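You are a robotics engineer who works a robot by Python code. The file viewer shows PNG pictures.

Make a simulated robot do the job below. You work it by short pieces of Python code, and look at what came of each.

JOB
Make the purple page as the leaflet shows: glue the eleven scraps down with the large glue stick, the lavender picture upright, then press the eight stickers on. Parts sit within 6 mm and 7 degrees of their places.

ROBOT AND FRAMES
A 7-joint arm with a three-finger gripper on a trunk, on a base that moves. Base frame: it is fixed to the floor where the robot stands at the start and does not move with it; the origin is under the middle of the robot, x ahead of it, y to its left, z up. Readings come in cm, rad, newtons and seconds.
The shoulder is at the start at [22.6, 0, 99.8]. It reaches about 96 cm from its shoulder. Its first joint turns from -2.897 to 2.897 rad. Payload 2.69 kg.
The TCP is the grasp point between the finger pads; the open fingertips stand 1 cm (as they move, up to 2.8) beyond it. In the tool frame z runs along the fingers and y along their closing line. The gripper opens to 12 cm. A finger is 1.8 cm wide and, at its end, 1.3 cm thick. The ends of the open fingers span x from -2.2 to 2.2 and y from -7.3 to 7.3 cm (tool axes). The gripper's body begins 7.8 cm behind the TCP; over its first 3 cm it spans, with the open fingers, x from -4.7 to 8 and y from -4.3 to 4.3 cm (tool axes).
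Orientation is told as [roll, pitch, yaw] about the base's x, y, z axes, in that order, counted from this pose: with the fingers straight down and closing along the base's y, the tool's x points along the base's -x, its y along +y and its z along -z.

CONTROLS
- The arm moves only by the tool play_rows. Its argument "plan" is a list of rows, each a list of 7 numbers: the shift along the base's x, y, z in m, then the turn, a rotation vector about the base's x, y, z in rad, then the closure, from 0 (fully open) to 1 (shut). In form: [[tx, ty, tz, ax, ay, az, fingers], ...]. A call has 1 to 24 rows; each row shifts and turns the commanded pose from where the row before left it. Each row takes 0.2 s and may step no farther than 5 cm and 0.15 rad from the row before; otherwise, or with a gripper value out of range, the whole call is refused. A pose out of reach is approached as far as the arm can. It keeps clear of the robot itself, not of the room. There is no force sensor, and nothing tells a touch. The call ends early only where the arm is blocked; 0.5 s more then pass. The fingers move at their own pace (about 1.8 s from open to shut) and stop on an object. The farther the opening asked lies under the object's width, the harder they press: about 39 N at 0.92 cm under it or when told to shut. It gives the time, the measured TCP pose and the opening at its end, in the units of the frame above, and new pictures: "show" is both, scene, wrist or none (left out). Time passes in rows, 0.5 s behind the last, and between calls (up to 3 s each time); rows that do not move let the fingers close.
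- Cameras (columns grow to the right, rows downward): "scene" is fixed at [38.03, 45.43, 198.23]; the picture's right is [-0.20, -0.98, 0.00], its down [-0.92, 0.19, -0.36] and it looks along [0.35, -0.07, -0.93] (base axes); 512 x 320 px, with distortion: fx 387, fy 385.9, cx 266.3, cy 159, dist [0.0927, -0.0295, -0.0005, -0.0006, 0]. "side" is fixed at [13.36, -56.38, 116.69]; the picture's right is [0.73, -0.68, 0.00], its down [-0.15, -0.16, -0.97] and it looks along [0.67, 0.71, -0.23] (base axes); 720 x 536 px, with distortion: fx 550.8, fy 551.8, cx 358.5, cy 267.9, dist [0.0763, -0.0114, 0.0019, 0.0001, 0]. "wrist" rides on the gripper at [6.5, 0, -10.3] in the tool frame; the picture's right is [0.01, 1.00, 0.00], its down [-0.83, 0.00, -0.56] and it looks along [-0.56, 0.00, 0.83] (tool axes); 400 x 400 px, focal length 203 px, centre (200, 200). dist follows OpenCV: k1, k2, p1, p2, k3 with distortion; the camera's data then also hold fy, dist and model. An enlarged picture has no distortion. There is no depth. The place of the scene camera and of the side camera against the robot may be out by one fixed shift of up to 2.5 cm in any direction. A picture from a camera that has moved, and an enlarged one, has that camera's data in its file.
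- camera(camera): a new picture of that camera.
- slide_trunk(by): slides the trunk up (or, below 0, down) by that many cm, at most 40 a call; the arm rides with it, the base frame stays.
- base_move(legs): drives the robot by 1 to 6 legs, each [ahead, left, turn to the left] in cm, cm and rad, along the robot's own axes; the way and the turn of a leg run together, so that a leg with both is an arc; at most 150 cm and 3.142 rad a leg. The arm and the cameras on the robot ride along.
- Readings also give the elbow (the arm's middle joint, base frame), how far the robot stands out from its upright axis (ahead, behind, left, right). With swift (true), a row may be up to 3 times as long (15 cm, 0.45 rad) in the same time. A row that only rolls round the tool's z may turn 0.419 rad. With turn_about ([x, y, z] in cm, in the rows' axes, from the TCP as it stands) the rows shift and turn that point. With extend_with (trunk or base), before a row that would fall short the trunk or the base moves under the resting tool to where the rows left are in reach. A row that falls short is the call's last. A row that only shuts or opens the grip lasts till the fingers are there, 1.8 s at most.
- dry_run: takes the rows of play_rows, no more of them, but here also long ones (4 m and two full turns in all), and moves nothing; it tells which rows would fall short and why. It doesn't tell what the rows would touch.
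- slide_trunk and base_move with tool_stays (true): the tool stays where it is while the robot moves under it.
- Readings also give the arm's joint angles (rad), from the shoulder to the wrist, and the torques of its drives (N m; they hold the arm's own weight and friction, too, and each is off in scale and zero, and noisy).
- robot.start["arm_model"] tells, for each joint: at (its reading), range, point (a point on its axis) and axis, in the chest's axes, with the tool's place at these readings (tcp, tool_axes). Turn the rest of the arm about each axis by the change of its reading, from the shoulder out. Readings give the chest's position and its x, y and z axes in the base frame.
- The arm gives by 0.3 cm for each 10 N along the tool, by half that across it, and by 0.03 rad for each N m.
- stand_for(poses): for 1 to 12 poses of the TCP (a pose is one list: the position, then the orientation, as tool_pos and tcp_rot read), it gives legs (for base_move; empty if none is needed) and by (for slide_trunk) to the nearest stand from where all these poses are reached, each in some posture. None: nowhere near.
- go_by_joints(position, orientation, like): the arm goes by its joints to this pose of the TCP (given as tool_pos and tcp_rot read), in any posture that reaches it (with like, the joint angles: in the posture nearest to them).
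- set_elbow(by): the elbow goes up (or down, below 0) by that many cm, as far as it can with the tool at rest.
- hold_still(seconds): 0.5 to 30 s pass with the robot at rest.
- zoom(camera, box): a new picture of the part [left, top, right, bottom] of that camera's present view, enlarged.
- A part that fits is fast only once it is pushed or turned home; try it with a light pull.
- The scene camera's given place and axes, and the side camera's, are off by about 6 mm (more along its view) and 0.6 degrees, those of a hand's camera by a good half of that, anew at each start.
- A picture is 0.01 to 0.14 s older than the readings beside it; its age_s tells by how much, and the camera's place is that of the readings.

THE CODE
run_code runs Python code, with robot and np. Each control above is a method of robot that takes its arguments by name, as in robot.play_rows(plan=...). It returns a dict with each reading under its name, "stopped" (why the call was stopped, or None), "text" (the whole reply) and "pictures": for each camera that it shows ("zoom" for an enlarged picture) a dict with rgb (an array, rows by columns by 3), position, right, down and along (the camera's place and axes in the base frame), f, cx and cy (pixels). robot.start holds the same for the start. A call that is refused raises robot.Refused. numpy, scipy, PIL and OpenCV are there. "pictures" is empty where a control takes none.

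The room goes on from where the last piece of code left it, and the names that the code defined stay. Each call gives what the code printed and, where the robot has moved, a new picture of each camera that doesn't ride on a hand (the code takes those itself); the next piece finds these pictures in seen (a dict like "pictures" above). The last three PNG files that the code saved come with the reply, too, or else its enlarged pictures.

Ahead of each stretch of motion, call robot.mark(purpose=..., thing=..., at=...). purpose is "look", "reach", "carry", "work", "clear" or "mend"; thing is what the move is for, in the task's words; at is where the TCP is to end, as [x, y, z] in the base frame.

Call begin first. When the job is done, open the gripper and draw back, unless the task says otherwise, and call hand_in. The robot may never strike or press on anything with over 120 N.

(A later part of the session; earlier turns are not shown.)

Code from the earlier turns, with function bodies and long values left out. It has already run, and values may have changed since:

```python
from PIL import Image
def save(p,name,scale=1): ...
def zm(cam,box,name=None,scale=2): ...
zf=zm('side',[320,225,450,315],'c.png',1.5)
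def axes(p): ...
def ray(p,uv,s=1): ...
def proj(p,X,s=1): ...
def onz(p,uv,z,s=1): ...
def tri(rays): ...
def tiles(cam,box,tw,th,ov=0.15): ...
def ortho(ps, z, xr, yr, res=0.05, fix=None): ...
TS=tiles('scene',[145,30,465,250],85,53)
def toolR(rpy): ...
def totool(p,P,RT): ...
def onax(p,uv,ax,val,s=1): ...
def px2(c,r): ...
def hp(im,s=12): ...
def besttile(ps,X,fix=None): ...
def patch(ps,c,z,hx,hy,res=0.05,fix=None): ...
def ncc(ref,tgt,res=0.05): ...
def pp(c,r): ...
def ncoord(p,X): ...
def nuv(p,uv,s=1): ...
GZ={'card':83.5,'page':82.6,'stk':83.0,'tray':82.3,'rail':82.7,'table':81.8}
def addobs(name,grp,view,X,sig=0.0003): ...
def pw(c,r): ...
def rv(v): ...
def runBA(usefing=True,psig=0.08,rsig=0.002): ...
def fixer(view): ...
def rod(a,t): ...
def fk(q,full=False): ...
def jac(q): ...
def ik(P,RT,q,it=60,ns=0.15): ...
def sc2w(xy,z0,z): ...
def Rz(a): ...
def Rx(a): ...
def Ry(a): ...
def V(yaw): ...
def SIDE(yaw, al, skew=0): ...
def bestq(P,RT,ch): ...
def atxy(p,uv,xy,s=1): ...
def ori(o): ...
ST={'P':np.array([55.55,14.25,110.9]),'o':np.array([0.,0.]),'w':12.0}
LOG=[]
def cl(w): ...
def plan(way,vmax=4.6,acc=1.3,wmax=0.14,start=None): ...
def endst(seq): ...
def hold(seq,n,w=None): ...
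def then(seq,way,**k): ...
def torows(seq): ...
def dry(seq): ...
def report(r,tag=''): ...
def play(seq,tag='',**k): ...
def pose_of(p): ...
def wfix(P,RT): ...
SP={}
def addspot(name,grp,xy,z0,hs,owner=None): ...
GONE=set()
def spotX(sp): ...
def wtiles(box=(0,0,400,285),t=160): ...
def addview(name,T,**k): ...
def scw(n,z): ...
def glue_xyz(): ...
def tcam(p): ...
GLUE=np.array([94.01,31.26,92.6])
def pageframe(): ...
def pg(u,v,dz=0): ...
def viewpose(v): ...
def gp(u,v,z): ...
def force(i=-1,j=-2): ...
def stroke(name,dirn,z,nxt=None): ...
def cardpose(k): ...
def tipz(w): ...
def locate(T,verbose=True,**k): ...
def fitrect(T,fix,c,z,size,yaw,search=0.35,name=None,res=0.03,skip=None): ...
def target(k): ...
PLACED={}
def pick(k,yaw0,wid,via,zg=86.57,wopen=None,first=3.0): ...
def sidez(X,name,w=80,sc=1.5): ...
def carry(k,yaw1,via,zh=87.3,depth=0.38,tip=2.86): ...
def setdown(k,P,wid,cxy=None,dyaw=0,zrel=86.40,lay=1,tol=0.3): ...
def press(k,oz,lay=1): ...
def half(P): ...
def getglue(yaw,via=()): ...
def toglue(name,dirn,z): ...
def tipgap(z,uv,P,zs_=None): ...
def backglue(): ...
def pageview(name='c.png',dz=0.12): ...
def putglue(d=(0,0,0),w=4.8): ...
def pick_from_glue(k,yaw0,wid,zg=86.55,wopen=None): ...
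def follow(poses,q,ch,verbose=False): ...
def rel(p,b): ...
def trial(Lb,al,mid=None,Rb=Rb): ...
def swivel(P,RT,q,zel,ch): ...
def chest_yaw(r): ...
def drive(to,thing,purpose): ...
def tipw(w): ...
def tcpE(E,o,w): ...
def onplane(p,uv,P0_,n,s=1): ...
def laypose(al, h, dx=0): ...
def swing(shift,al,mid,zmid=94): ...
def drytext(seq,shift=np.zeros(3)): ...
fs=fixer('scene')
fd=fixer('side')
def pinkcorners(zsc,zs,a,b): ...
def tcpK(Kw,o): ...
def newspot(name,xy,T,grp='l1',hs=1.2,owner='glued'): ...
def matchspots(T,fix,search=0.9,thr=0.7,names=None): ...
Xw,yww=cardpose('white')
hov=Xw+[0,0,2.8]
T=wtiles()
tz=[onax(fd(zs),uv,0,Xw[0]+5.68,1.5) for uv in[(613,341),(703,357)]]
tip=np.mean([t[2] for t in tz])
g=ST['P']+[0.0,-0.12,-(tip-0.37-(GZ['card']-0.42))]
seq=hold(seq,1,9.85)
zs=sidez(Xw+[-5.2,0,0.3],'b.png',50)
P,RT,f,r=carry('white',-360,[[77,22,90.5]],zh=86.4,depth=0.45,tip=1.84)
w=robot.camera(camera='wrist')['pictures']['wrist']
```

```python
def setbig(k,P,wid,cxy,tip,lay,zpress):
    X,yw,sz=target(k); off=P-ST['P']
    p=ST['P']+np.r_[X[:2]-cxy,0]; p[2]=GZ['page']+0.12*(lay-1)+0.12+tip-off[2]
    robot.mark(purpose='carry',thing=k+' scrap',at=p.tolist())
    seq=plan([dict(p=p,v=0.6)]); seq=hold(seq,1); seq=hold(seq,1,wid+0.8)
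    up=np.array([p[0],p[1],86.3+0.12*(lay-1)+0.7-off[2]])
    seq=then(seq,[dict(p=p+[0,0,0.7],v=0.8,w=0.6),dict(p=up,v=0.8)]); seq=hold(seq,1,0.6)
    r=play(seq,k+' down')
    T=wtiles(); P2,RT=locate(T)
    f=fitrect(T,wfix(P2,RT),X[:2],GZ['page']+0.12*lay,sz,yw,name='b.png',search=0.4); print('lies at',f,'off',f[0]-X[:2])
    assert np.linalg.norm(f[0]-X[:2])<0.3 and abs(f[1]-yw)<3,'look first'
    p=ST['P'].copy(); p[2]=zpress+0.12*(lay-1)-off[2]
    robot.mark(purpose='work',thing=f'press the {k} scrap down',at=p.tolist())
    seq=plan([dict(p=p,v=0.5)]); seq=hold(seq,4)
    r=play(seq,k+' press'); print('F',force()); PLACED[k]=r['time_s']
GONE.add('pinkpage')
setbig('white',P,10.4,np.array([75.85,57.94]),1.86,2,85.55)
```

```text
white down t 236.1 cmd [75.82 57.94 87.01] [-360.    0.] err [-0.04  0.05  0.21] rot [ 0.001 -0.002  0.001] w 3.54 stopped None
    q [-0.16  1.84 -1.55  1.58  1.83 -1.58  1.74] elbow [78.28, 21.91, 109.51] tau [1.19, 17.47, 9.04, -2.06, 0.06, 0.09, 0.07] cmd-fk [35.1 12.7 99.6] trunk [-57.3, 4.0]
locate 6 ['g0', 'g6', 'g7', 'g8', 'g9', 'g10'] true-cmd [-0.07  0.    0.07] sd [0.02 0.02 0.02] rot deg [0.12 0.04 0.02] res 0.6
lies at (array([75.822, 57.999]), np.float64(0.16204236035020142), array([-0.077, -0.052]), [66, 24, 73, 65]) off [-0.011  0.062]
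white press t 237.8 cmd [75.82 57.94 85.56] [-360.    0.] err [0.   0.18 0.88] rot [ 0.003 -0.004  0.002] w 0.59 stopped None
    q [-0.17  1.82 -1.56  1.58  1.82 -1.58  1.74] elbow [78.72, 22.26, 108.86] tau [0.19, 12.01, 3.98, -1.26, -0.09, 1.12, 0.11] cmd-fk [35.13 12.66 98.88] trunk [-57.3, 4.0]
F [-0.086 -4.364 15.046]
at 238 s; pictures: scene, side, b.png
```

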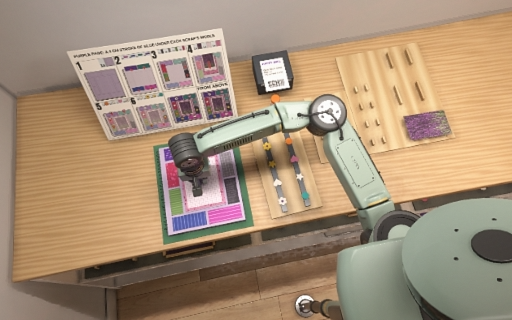

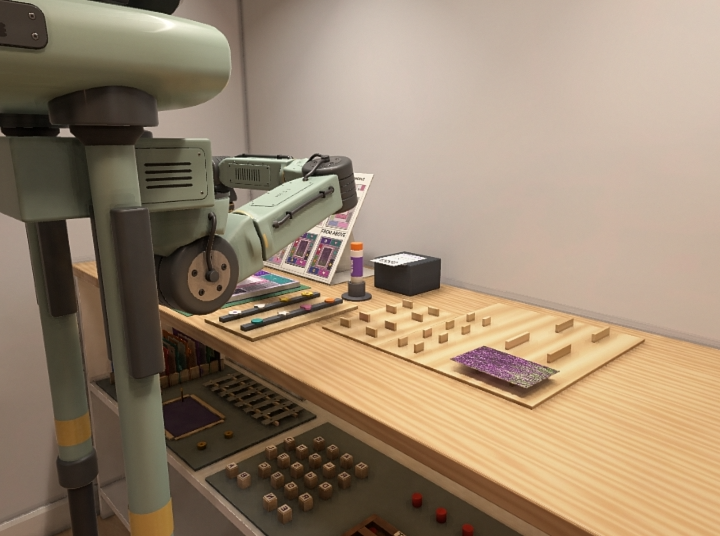

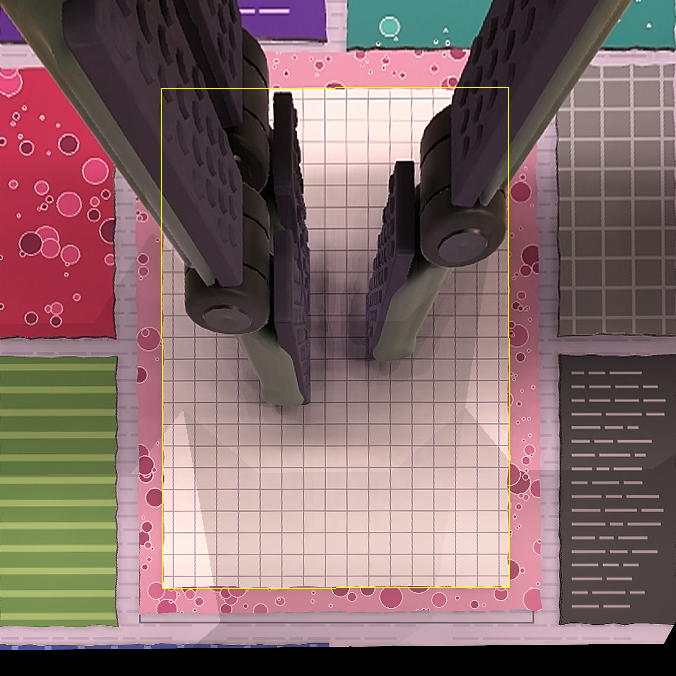

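```python
print('stick',tri([ray(fs(zm('scene',[250,80,335,133],'a.png',2)),(299,215),2),ray(fd(zf),(303,181),1.5)]))
GL0=GLUE.copy(); GLUE=GLUE+[-0.08,0,0]
getglue(-360,[[86,40,101]])
r=toglue('lav',(-1,0),92.8)
T=wtiles(); P,RT=locate(T)
zw=zm('wrist',[140,70,260,190],'b.png',2)
```

```text
stick (array([94.037, 31.319, 94.308]), [0.07, 0.07])
lowest tip near stick 97.44656552780883
17 rows; max step 4.4 0.0
every row is in reach
glue grip t 242.3 cmd [93.93 31.26 92.6 ] [-360.    0.] err [0.08 0.09 0.08] rot [ 0.001 -0.004  0.002] w 2.76 stopped None
    q [ 0.47  1.81 -1.37  1.61  1.82 -1.75  1.18] elbow [77.41, 0.03, 108.8] tau [1.29, 16.88, 8.5, -1.71, 0.11, 0.16, 0.06] cmd-fk [34.9  12.56 99.51] trunk [-57.3, 4.0]
13 rows; max step 4.46 0.0
every row is in reach
glue over page t 245.4 cmd [75.9  55.74 93.7 ] [-360.    0.] err [0.06 0.03 0.08] rot [ 0.001 -0.004  0.002] w 2.76 stopped None
    q [-0.11  1.92 -1.45  1.58  1.92 -1.68  1.72] elbow [77.89, 20.02, 111.89] tau [1.31, 16.76, 9.36, -2.38, 0.12, 0.04, 0.06] cmd-fk [35.02 12.89 99.43] trunk [-57.3, 4.0]
locate 5 ['g5', 'g6', 'g7', 'g8', 'g10'] true-cmd [-0.03 -0.13  0.05] sd [0.03 0.04 0.03] rot deg [ 0.03 -0.02  0.1 ] res 0.6
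at 245 s; pictures: scene, side, a.png, b.png
```

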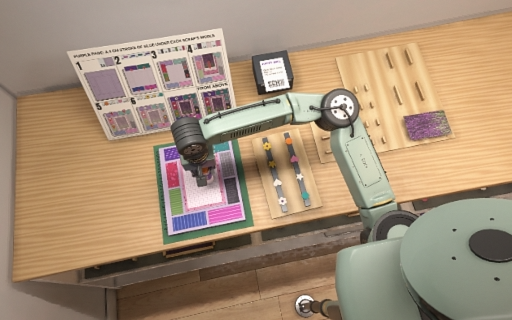

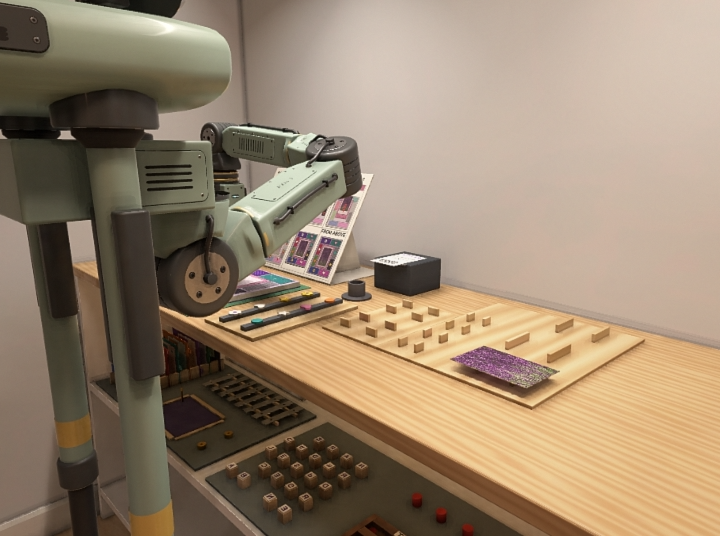

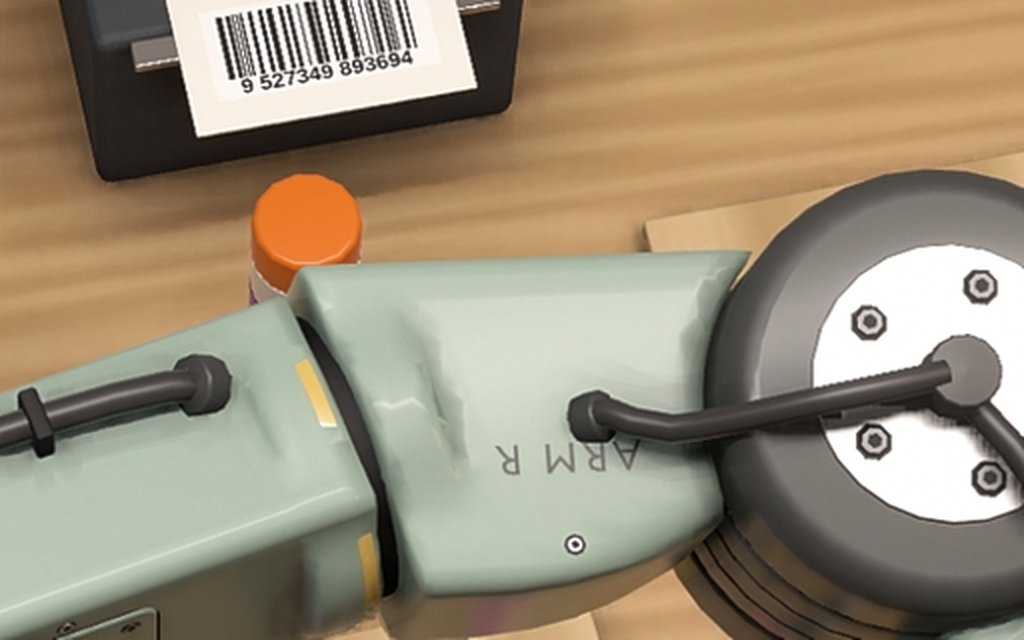

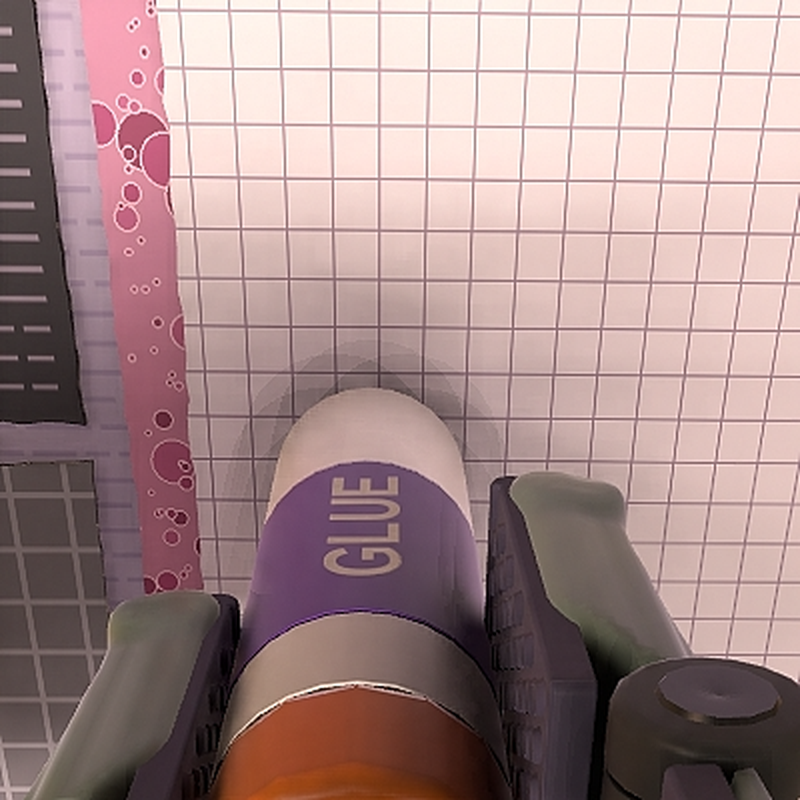

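```python
r=play(stroke('lav',(-1,0),92.83),'stroke lav'); print(force())
backglue(); TP5=pageview(dz=0.24)
X,yw,sz=target('white'); print(fitrect(TP5,fs,X[:2],GZ['l1']+0.12,sz,yw,search=0.3),X)
```

```text
stroke lav t 247.8 cmd [75.9  60.34 92.83] [-360.    0.] err [-0.04  0.09  0.43] rot [-0.004 -0.004  0.004] w 2.76 stopped None
    q [-0.26  1.92 -1.51  1.41  1.9  -1.68  1.69] elbow [76.85, 24.52, 111.85] tau [0.55, 15.97, 6.95, -2.01, -0.07, 1.01, 0.08] cmd-fk [35.21 12.66 98.98] trunk [-57.3, 4.0]
[-0.485 -3.981  4.88 ]
over holder t 251.0 cmd [93.93 31.26 96.  ] [-360.    0.] err [ 0.03 -0.01  0.13] rot [ 0.002 -0.003  0.002] w 2.76 stopped None
    q [ 0.46  1.87 -1.35  1.56  1.87 -1.78  1.16] elbow [76.61, 0.76, 111.05] tau [1.25, 17.67, 9.18, -1.75, 0.07, 0.05, 0.14] cmd-fk [34.86 12.64 99.33] trunk [-57.3, 4.0]
(array([75.797, 57.996]), np.float64(0.09209382130960093), array([-0.095, -0.073]), [66, 65, 96, 95]) [75.833 57.938 83.297]
at 251 s; pictures: scene, side, a.png, b.png, c.png
```

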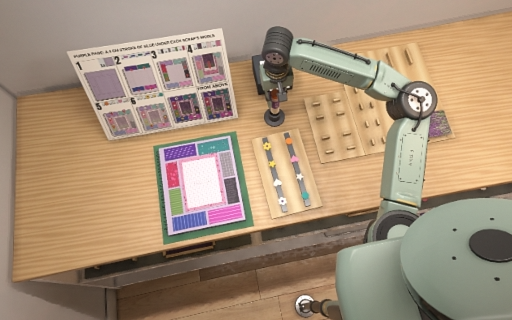

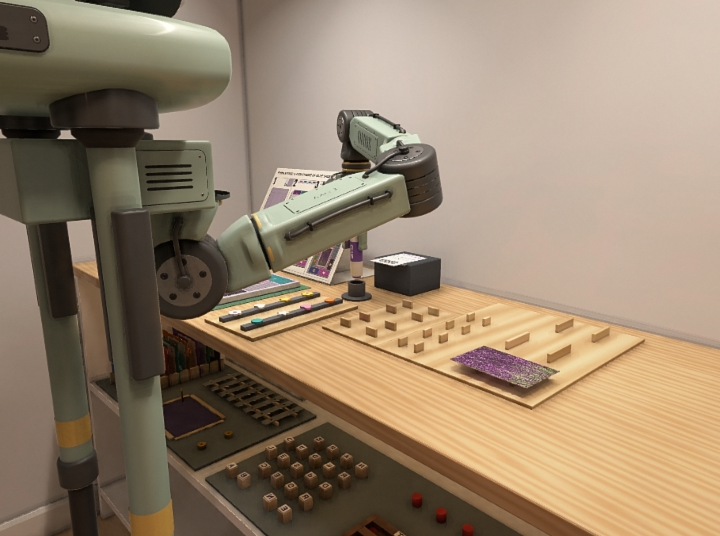

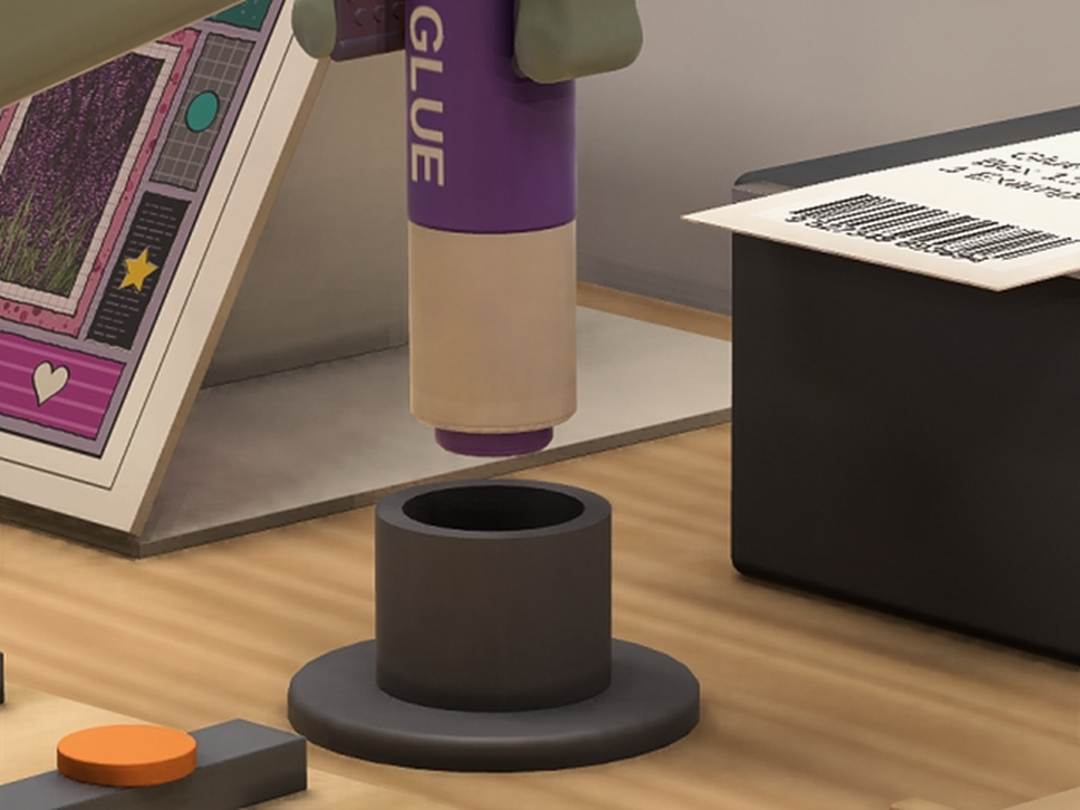

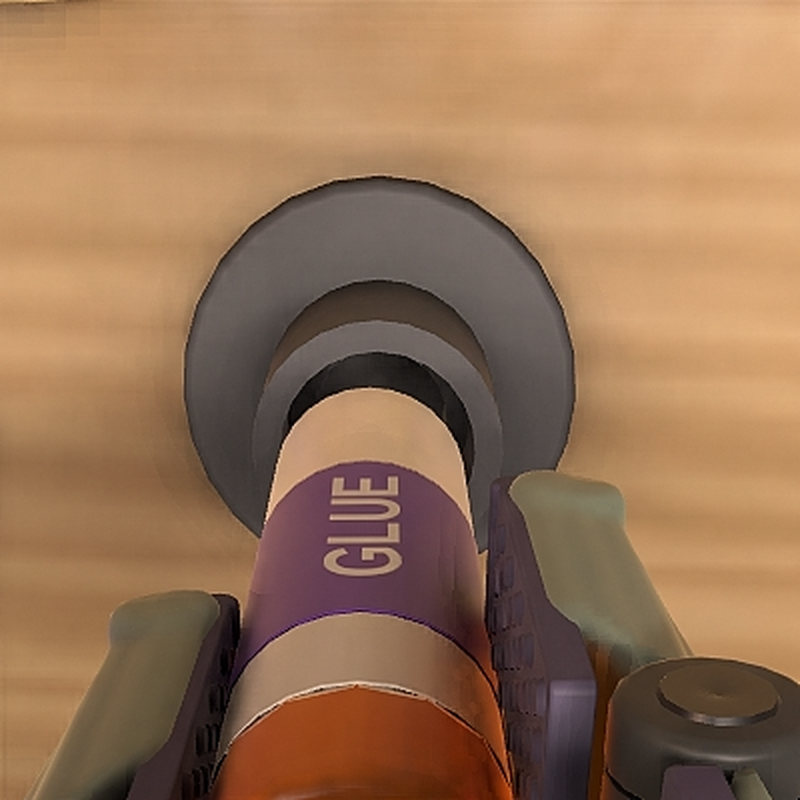

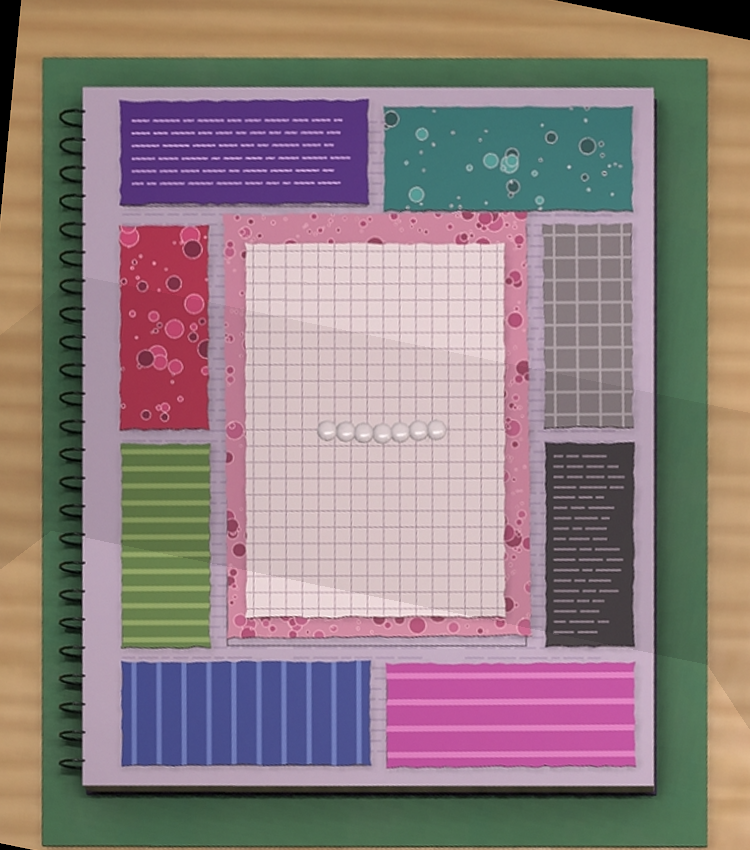

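```python
putglue((0.09,0.12,0.05))
Xl,ywl=cardpose('lav'); print(Xl,ywl)
hov=Xl+[0,0,3.3]
seq=plan([dict(p=ST['P']+[0,0,8],r=2.7,o=ST['o']),dict(p=GLUE+[-2.7,-9,7.5],r=4),dict(p=hov+[0,0,3.5],r=3,o=(ywl-270,0),w0=9.7),dict(p=hov,v=2)]); dry(seq)
print('tip over stick',min([p[2]-2.9 for p,o,w in seq if 0.4<np.linalg.norm(p[:2]-GLUE[:2])<7.5]))
robot.mark(purpose='reach',thing='lavender picture',at=hov.tolist())
r=play(seq,'lav hover')
T=wtiles(); P,RT=locate(T)
print(fitrect(T,wfix(P,RT),Xl[:2],GZ['card'],(8.5,13.2),ywl,name='b.png'),Xl)
zs=sidez(Xl+[0,0,1.5],'c.png',130)
```

```text
glue in t 252.7 cmd [94.02 31.38 92.7 ] [-360.    0.] err [0.06 0.08 0.21] rot [ 0.    -0.005  0.002] w 4.83 stopped None
    q [ 0.47  1.82 -1.38  1.6   1.83 -1.75  1.17] elbow [77.13, 0.07, 109.03] tau [1.04, 17.05, 8.71, -1.42, 0.09, 0.08, 0.07] cmd-fk [34.89 12.52 99.3 ] trunk [-57.3, 4.0]
[ 80.166 -15.691  84.012] -1.9148806808799221
18 rows; max step 4.31 0.135
every row is in reach
tip over stick 97.49425700494966
lav hover t 256.8 cmd [ 80.17 -15.69  87.31] [-271.9    0. ] err [-0.05  0.01  0.04] rot [0.001 0.001 0.007] w 9.72 stopped None
    q [ 1.65  1.72 -1.38  1.92  1.78 -1.7  -1.25] elbow [45.12, -22.72, 105.88] tau [1.1, 15.63, 8.9, -1.52, 0.02, 0.04, 0.11] cmd-fk [34.5  12.63 99.59] trunk [-57.3, 4.0]
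locate 3 ['c14', 'c15', 'c16'] true-cmd [ 0.01 -0.06  0.11] sd [0.02 0.02 0.04] rot deg [-0.02 -0.01  0.15] res 0.7
(array([ 80.181, -15.696]), np.float64(-1.9848771599146973), array([ 0.003, -0.089]), [55, 54, 30, 37]) [ 80.166 -15.691  84.012]
at 257 s; pictures: scene, side, b.png, c.png
```

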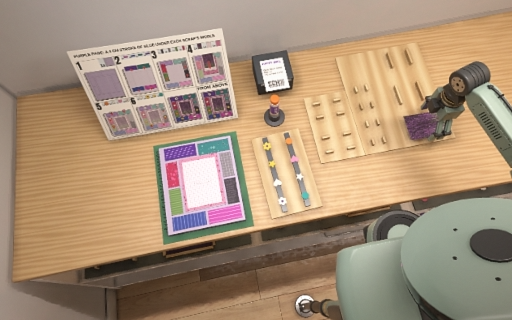

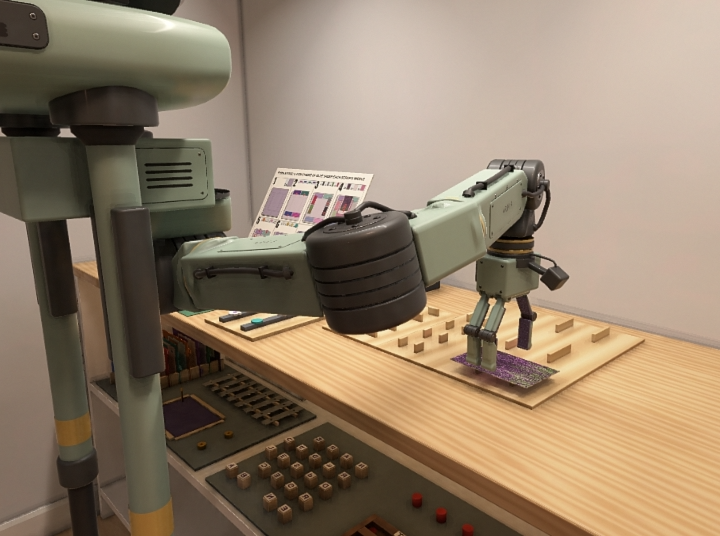

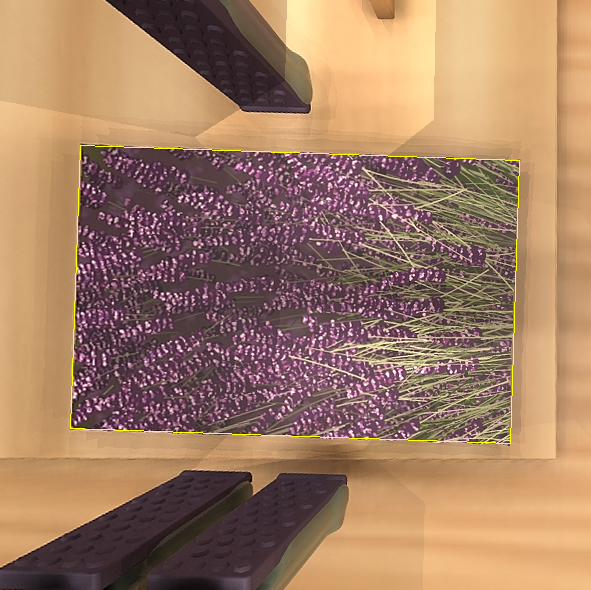

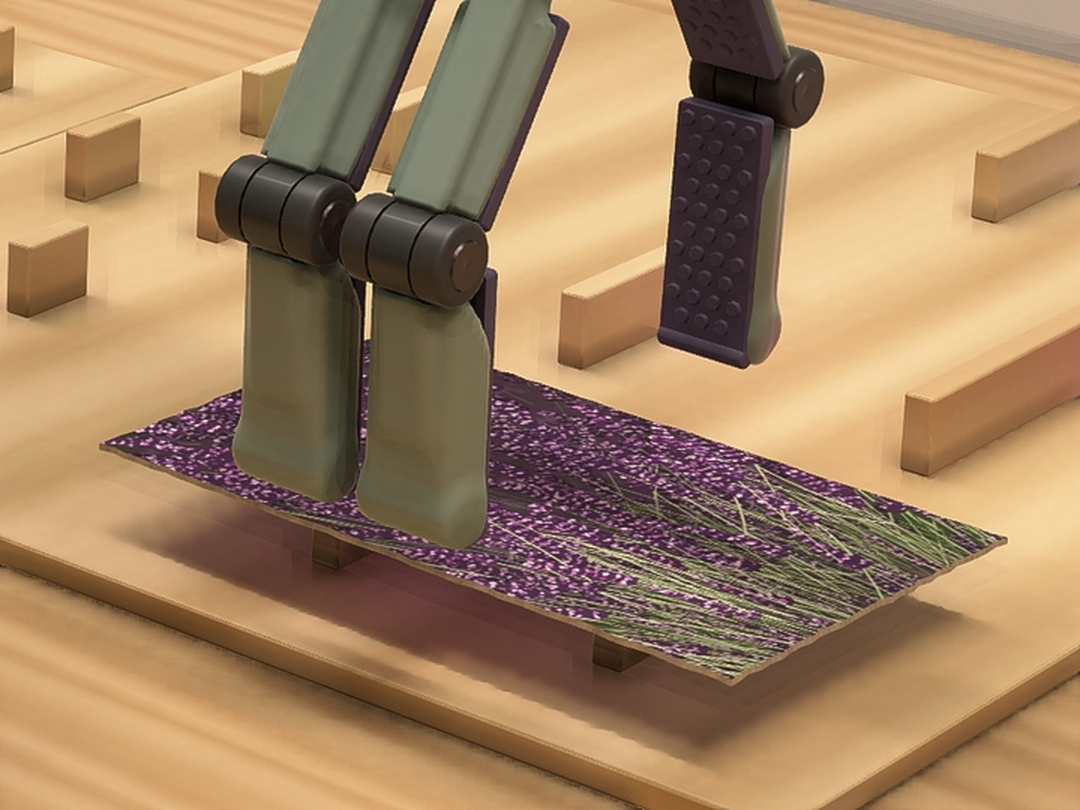

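```python
tz=[onax(fd(zs),uv,0,P[0]+4.86,1.5) for uv in[(658,342),(746,367)]]; print(tz)
tip=np.mean([t[2] for t in tz]); print('tip over card',tip-GZ['card'],'tip offset from true',P[2]-tip)
g=ST['P']+[0.0,0.05,-(tip-0.3-(GZ['card']-0.45))]; print(g)
assert 85.65<g[2]<86.1
robot.mark(purpose='reach',thing='lavender picture',at=g.tolist())
seq=plan([dict(p=g,v=0.8,o=ST['o']+[-0.15,0])]); seq=hold(seq,1); seq=hold(seq,1,8.05)
r=play(seq,'lav grip'); assert abs(r['gripper_width']-8.55)<0.2
zs=sidez(Xl+[0,0,1.0],'c.png',130); GONE.add('lav')
P,RT,f,r=carry('lav',-360,[[78,22,91]],zh=87.0,depth=0.4,tip=2.38)
w=robot.camera(camera='wrist')['pictures']['wrist']; save(w,'a.png',2)
```

```text
[array([ 85.034, -14.948,  85.301]), array([ 85.034, -16.769,  85.33 ])]
tip over card 1.3036017572434844 tip offset from true 2.107565969753452
[ 80.166 -15.641  85.858]
lav grip t 258.5 cmd [ 80.17 -15.64  85.86] [-272.1    0. ] err [0.07 0.14 0.13] rot [ 0.003 -0.    -0.001] w 8.61 stopped None
    q [ 1.65  1.7  -1.4   1.94  1.75 -1.68 -1.24] elbow [45.04, -22.83, 104.92] tau [1.2, 15.07, 9.16, -1.59, 0.04, 0.02, 0.06] cmd-fk [34.49 12.69 99.62] trunk [-57.3, 4.0]
21 rows; max step 4.59 0.097
every row is in reach
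clear of stick 16.5
lav over t 263.2 cmd [75.8  57.94 87.  ] [-360.    0.] err [-0.03  0.33 -0.12] rot [-0.001  0.001 -0.001] w 8.61 stopped None
    q [-0.17  1.87 -1.59  1.57  1.87 -1.55  1.73] elbow [77.87, 22.17, 110.0] tau [1.55, 18.36, 9.27, -1.99, 0.07, 0.18, 0.03] cmd-fk [35.04 12.5  99.82] trunk [-57.3, 4.0]
locate 5 ['g0', 'g1', 'g3', 'g7', 'g8'] true-cmd [ 0.02  0.18 -0.16] sd [0.02 0.02 0.03] rot deg [ 0.02  0.01 -0.05] res 0.4
held at (array([75.864, 58.061]), np.float64(0.30433063588054987), array([0.112, 0.022]), [52, 32, 70, 45]) target [75.803 57.938 83.297] tool [75.824 58.115 86.845]
at 263 s; pictures: scene, side, c.png, b.png, a.png
```

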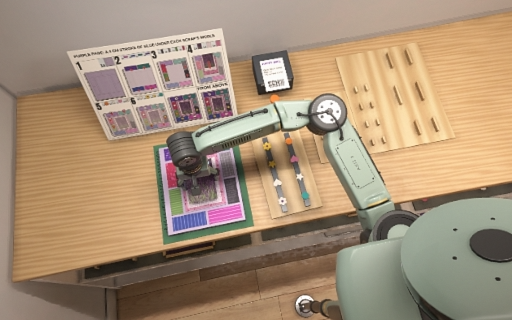

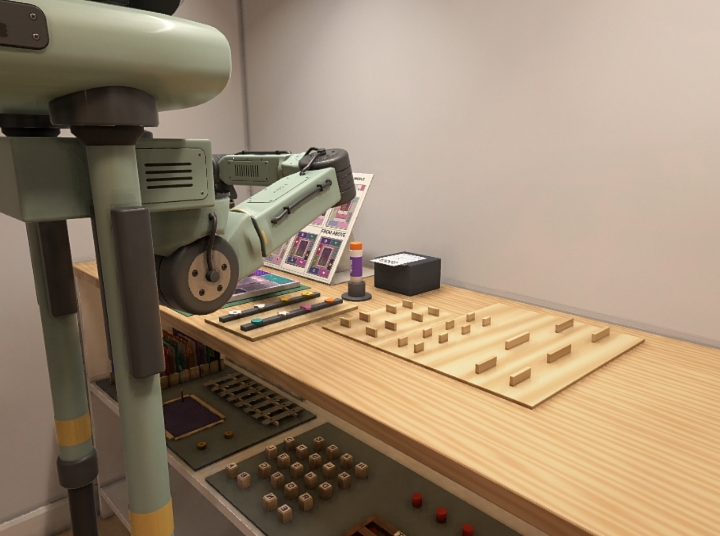

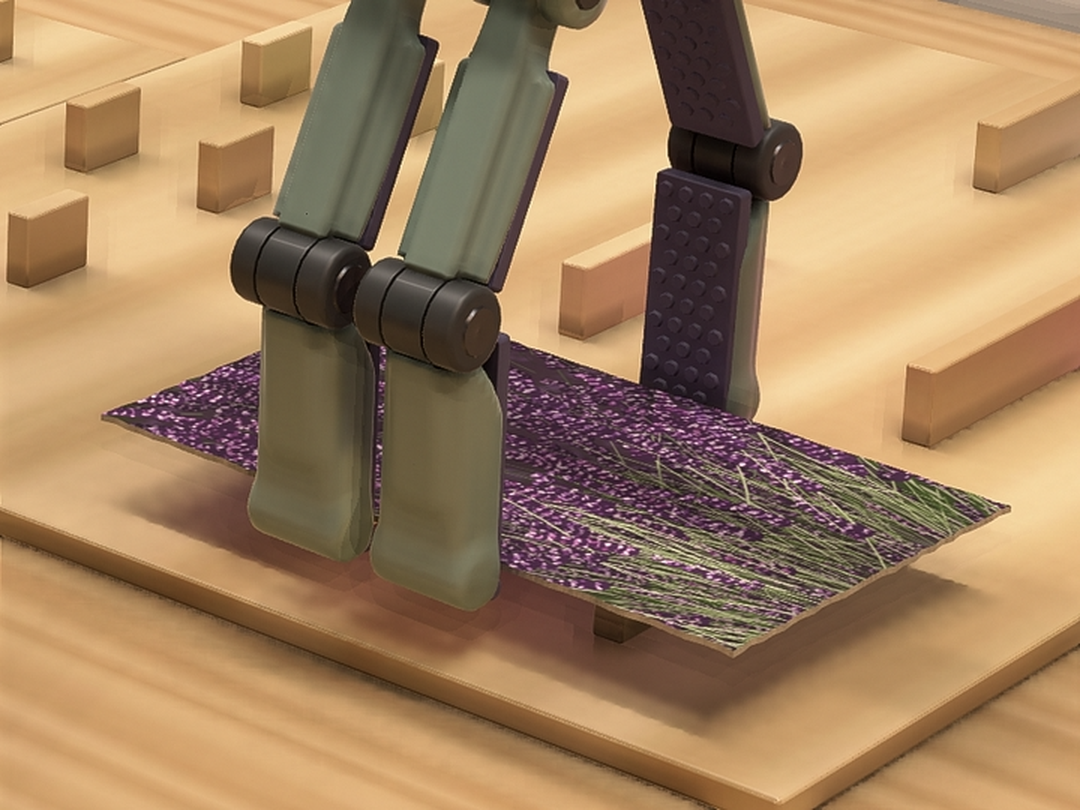

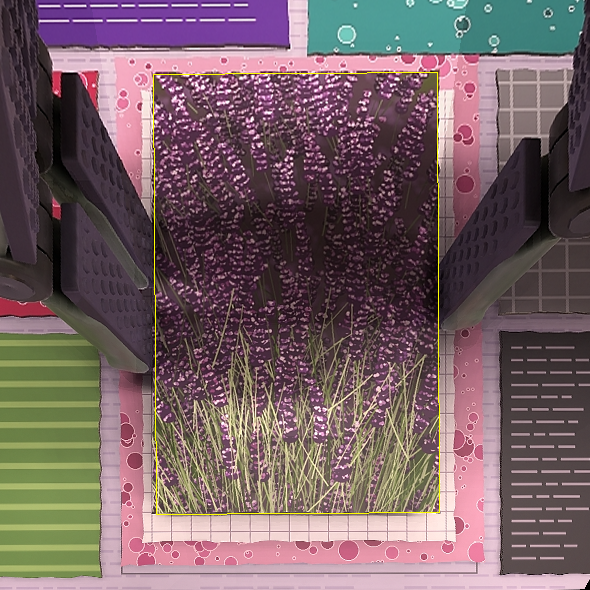

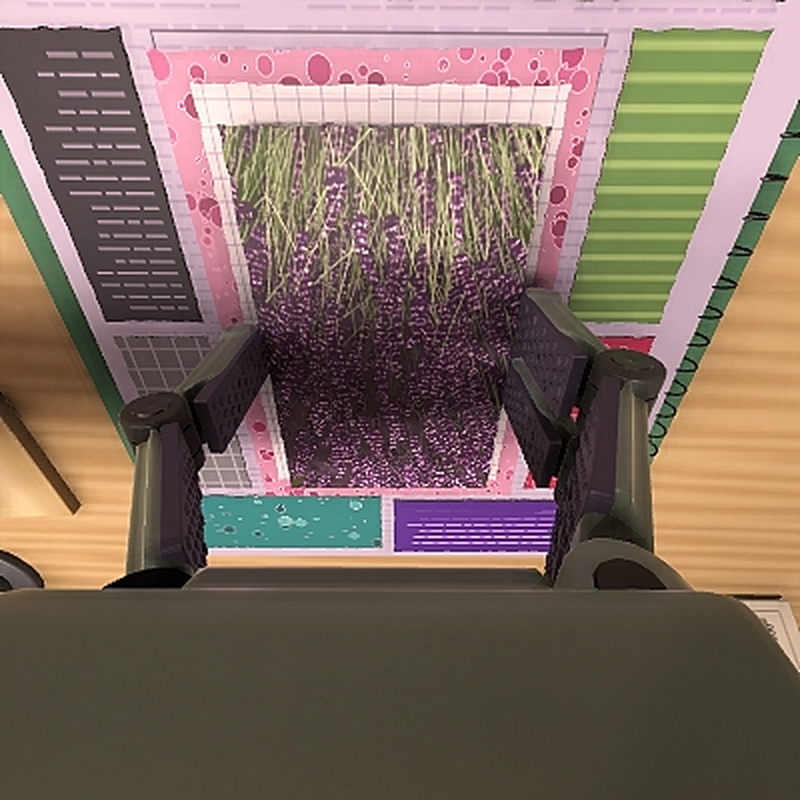

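```python
import inspect
P_=P.copy(); P_[2]=ST['P'][2]-0.05
setbig('lav',P_,8.6,np.array([75.84,58.03]),2.40,3,85.60)
```

```text
lav down t 265.7 cmd [75.77 57.85 87.29] [-360.    0.] err [0.06 0.1  0.04] rot [ 0.001 -0.001 -0.001] w 0.6 stopped None
    q [-0.16  1.89 -1.59  1.57  1.88 -1.55  1.73] elbow [77.81, 22.19, 110.39] tau [0.99, 16.95, 9.0, -2.39, 0.1, 0.11, 0.11] cmd-fk [34.99 12.7  99.29] trunk [-57.3, 4.0]
locate 6 ['g0', 'g6', 'g7', 'g8', 'g9', 'g10'] true-cmd [-0.02  0.03  0.09] sd [0.02 0.02 0.02] rot deg [ 0.1  -0.02 -0.05] res 0.4
lies at (array([75.748, 57.988]), np.float64(0.10925126527302775), array([-0.059,  0.016]), [51, 15, 59, 58]) off [-0.055  0.051]
lav press t 267.1 cmd [75.77 57.85 85.89] [-360.    0.] err [-0.07  0.11  0.71] rot [0.001 0.001 0.001] w 0.6 stopped None
    q [-0.16  1.87 -1.6   1.58  1.87 -1.54  1.73] elbow [78.09, 21.96, 109.91] tau [0.71, 13.51, 4.68, -2.22, -0.32, 0.85, 0.07] cmd-fk [35.12 12.66 98.78] trunk [-57.3, 4.0]
F [-1.459 -3.333 11.129]
at 267 s; pictures: scene, side, b.png
```

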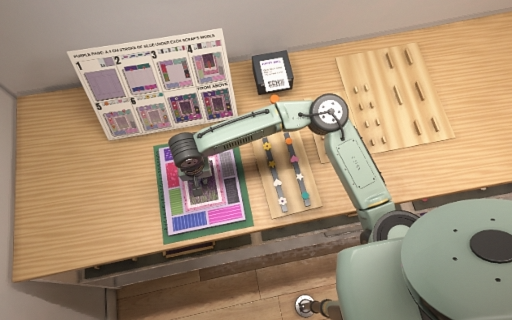

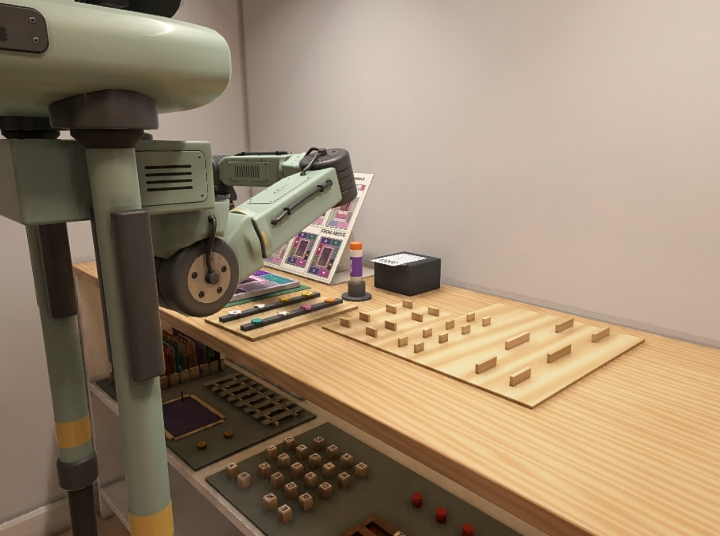

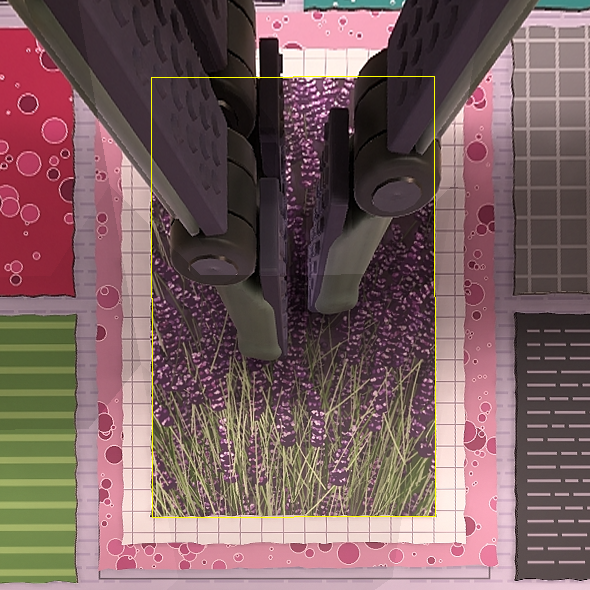

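```python
zm('scene',[95,80,175,142],'a.png',2.0)
zm('scene',[160,72,240,132],'b.png',2.0)
Image.fromarray(ortho(TS,GZ['stk'],(61,88),(24,40),0.025,fs)).save('c.png')
print({n:(spotX(SP[n]).round(2),SP[n]['owner']) for n in SP})
```

```text
{'c0': (array([95.86, 16.83, 84.01]), 'purple'), 'c1': (array([89.14, 16.78, 84.01]), 'purple'), 'c2': (array([95.38,  9.86, 84.01]), 'teal'), 'c3': (array([92.64,  9.84, 84.01]), 'teal'), 'c4': (array([89.41,  9.82, 84.01]), 'teal'), 'c5': (array([84.61,  3.07, 84.01]), 'red'), 'c6': (array([84.62, -1.15, 84.01]), 'red'), 'c7': (array([91.12,  3.12, 84.01]), 'black'), 'c8': (array([91.13, -1.36, 84.01]), 'black'), 'c9': (array([97.16, -7.77, 84.01]), 'pink'), 'c10': (array([89.21, -7.83, 84.01]), 'pink'), 'c11': (array([ 92.71, -14.25,  84.01]), 'pink'), 'c12': (array([ 96.7 , -20.67,  84.01]), 'pink'), 'c13': (array([ 88.75, -20.49,  84.01]), 'pink'), 'c14': (array([ 82.51, -11.35,  84.01]), 'lav'), 'c15': (array([ 81.8 , -20.29,  84.01]), 'lav'), 'c16': (array([ 79.78, -10.88,  84.01]), 'lav'), 's_yflower': (array([83.39, 35.92, 83.77]), 'yflower'), 's_orange': (array([83.71, 28.73, 83.77]), 'orange'), 's_wflower': (array([64.8 , 34.97, 83.77]), 'wflower'), 's_tealdot': (array([65.18, 27.78, 83.77]), 'tealdot'), 's_ystar': (array([77.15, 35.56, 83.77]), 'ystar'), 's_wstar': (array([71.3 , 28.09, 83.77]), 'wstar'), 's_wheart': (array([70.9 , 35.28, 83.77]), 'wheart'), 's_pheart': (array([77.47, 28.4 , 83.77]), 'pheart'), 'k0': (array([69.5 , 53.3 , 83.42]), 'pinkpage'), 'k1': (array([69.5 , 62.5 , 83.42]), 'pinkpage'), 'k2': (array([72.5 , 53.3 , 83.42]), 'pinkpage'), 'k3': (array([72.5 , 62.5 , 83.42]), 'pinkpage'), 'k4': (array([76.  , 53.3 , 83.42]), 'pinkpage'), 'k5': (array([76.  , 56.  , 83.42]), 'pinkpage'), 'k6': (array([76.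  , 59.5 , 83.42]), 'pinkpage'), 'k7': (array([76.  , 62.5 , 83.42]), 'pinkpage'), 'k8': (array([79.5 , 53.3 , 83.42]), 'pinkpage'), 'k9': (array([79.5 , 56.  , 83.42]), 'pinkpage'), 'k10': (array([79.5 , 59.5 , 83.42]), 'pinkpage'), 'k11': (array([79.5 , 62.5 , 83.42]), 'pinkpage'), 'k12': (array([82.8 , 53.3 , 83.42]), 'pinkpage'), 'k13': (array([82.8 , 56.  , 83.42]), 'pinkpage'), 'k14': (array([82.8 , 59.5 , 83.42]), 'pinkpage'), 'k15': (array([82.8 , 62.5 , 83.42]), 'pinkpage'), 'g0': (array([86.7 , 56.  , 83.42]), 'glued'), 'g1': (array([86.7 , 52.5 , 83.42]), 'glued'), 'g2': (array([86.7 , 49.5 , 83.42]), 'glued'), 'g3': (array([86.9 , 60.  , 83.42]), 'glued'), 'g4': (array([86.9 , 66.5 , 83.42]), 'glued'), 'g5': (array([82.5 , 66.4 , 83.42]), 'glued'), 'g6': (array([78.  , 66.4 , 83.42]), 'glued'), 'g7': (array([73.8 , 49.4 , 83.42]), 'glued'), 'g8': (array([68.8 , 49.4 , 83.42]), 'glued'), 'g9': (array([82.5 , 49.4 , 83.42]), 'glued'), 'g10': (array([77.5 , 49.4 , 83.42]), 'glued')}
at 267 s; pictures: a.png, b.png, c.png
```

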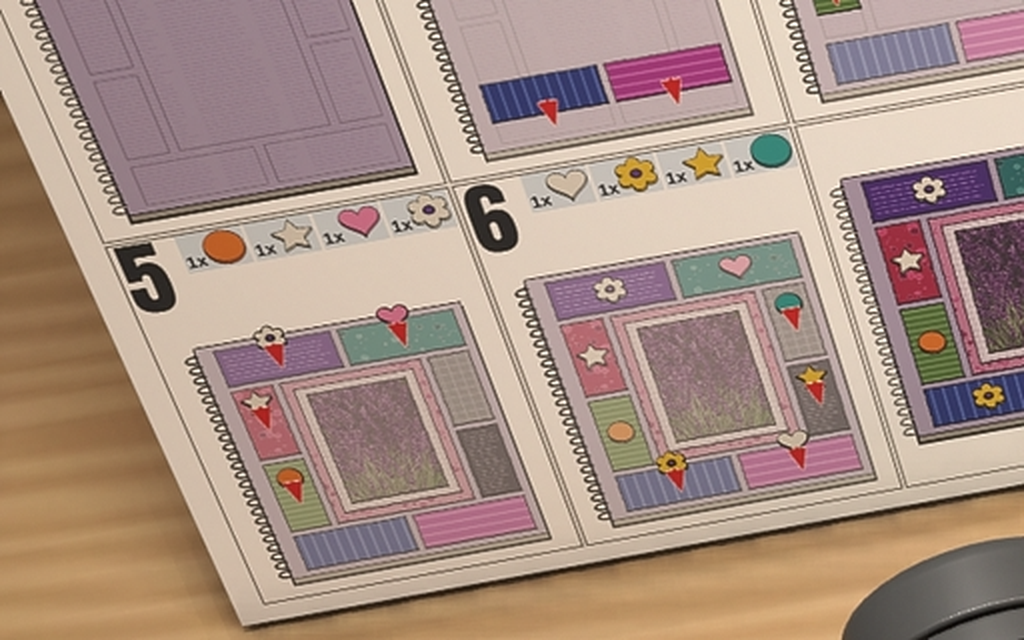

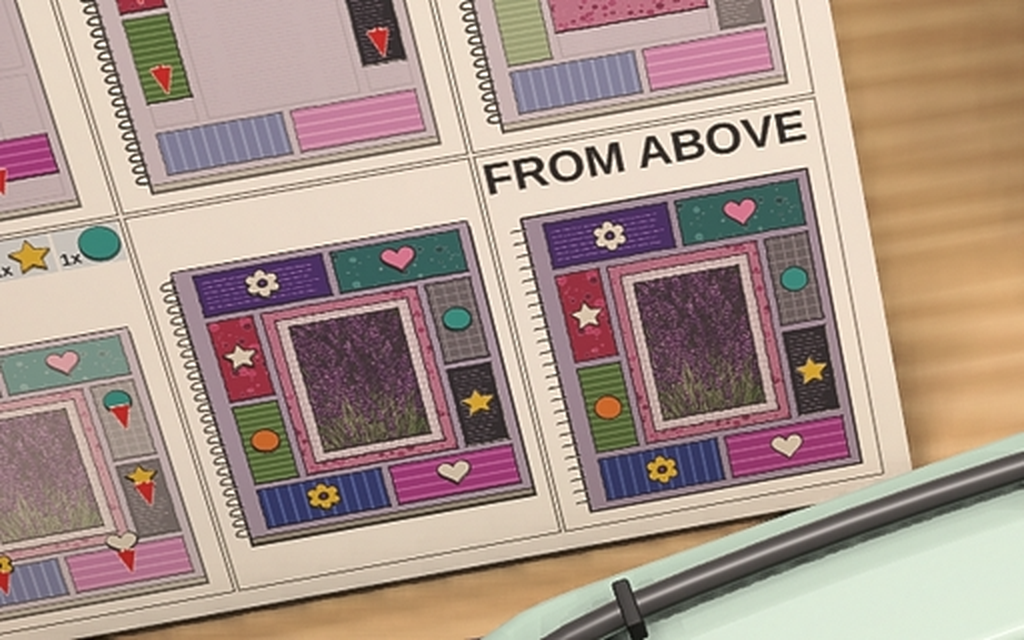

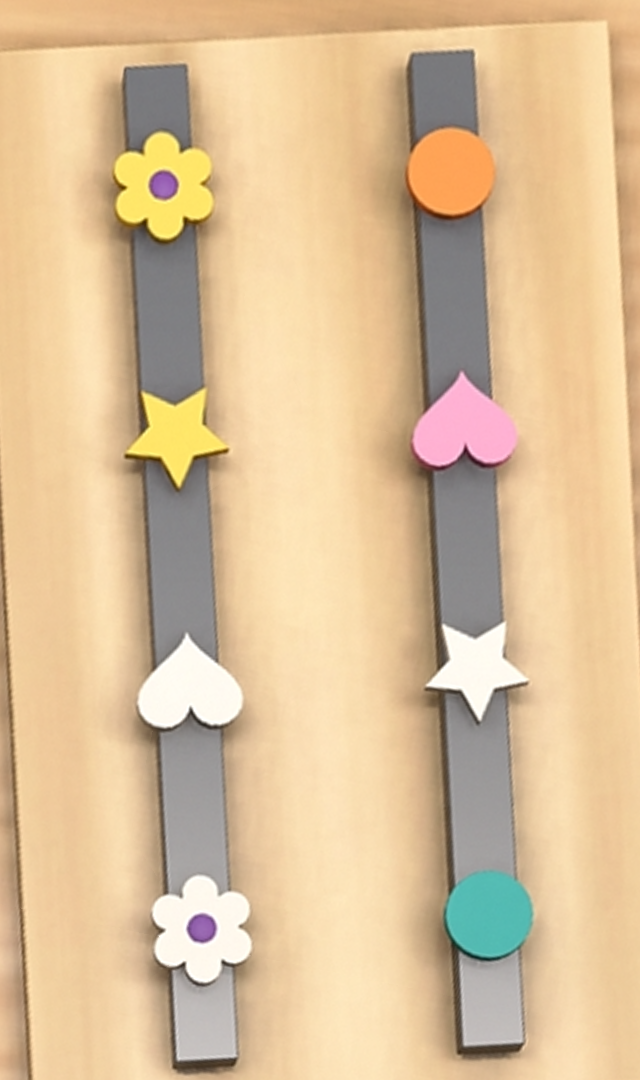

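```python
import types
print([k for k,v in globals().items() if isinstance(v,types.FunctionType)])
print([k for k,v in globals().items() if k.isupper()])
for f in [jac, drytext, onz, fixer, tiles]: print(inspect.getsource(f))
sc=robot.camera(camera='scene')['pictures']['scene']
print(LOG[-1][2])
print([ (j['range']) for j in robot.start['arm_model']['joints']] if 'joints' in robot.start['arm_model'] else robot.start['arm_model'])
```

```text
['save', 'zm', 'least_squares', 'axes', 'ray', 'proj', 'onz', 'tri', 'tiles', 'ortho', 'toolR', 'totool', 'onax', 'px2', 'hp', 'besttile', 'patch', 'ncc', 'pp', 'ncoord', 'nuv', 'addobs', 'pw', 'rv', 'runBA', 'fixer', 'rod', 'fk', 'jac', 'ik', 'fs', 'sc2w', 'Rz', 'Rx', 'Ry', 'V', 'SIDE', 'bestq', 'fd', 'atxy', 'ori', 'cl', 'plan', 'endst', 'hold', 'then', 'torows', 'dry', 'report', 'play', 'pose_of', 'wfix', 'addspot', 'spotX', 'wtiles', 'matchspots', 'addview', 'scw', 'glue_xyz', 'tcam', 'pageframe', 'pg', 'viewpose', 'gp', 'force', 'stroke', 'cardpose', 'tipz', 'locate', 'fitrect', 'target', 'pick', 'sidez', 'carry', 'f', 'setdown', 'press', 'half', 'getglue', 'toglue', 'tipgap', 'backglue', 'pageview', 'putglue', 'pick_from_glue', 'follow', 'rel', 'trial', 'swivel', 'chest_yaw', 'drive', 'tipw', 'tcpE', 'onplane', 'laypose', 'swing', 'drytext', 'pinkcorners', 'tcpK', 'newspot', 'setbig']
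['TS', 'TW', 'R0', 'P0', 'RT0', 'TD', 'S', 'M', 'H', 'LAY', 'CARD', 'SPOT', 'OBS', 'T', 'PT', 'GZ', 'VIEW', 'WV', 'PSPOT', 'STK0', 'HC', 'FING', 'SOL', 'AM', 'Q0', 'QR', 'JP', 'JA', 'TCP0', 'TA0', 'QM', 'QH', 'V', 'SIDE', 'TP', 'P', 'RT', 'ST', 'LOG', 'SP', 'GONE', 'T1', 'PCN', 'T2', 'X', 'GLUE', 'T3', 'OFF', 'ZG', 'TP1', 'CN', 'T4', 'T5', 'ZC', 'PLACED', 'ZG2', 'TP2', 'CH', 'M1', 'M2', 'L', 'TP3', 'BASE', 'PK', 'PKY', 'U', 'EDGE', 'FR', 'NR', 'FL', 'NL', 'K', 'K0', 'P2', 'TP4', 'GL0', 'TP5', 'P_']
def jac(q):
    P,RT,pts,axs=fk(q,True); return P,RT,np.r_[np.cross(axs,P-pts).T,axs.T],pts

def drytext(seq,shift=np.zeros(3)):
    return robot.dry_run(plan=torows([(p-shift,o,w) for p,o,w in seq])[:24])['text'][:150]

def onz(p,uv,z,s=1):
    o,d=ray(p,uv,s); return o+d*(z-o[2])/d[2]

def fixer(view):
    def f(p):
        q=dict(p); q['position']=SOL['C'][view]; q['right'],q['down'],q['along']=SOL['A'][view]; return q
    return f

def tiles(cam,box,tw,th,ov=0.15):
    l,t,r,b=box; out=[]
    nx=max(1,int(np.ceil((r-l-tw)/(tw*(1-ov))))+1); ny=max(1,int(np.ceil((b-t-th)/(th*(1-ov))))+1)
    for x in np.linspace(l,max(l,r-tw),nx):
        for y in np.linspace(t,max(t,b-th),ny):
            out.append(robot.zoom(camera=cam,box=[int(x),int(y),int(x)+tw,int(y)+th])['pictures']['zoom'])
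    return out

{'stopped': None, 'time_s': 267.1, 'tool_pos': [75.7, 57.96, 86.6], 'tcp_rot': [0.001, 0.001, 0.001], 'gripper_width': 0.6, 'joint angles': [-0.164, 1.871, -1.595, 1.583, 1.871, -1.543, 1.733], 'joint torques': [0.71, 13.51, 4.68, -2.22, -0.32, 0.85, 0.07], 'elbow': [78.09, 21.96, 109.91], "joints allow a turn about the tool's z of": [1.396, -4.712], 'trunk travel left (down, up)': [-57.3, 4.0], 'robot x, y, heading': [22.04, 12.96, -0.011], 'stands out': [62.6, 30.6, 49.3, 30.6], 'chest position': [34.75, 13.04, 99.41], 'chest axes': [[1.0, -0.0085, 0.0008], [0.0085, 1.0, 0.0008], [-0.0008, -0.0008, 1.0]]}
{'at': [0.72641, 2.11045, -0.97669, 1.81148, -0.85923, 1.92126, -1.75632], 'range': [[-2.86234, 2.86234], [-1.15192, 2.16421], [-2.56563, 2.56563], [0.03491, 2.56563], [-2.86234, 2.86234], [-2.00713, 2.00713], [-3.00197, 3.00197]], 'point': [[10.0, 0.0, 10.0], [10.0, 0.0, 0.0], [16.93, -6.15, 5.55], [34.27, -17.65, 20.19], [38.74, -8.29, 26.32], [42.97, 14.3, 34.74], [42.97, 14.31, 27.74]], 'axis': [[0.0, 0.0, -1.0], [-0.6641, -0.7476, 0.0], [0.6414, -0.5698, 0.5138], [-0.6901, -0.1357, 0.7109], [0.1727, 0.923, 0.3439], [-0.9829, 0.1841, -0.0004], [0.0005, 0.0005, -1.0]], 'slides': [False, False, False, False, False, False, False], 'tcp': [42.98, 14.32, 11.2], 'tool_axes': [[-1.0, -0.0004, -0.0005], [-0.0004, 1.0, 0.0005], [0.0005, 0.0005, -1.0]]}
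at 267 s; pictures: none, as the robot has not moved
```

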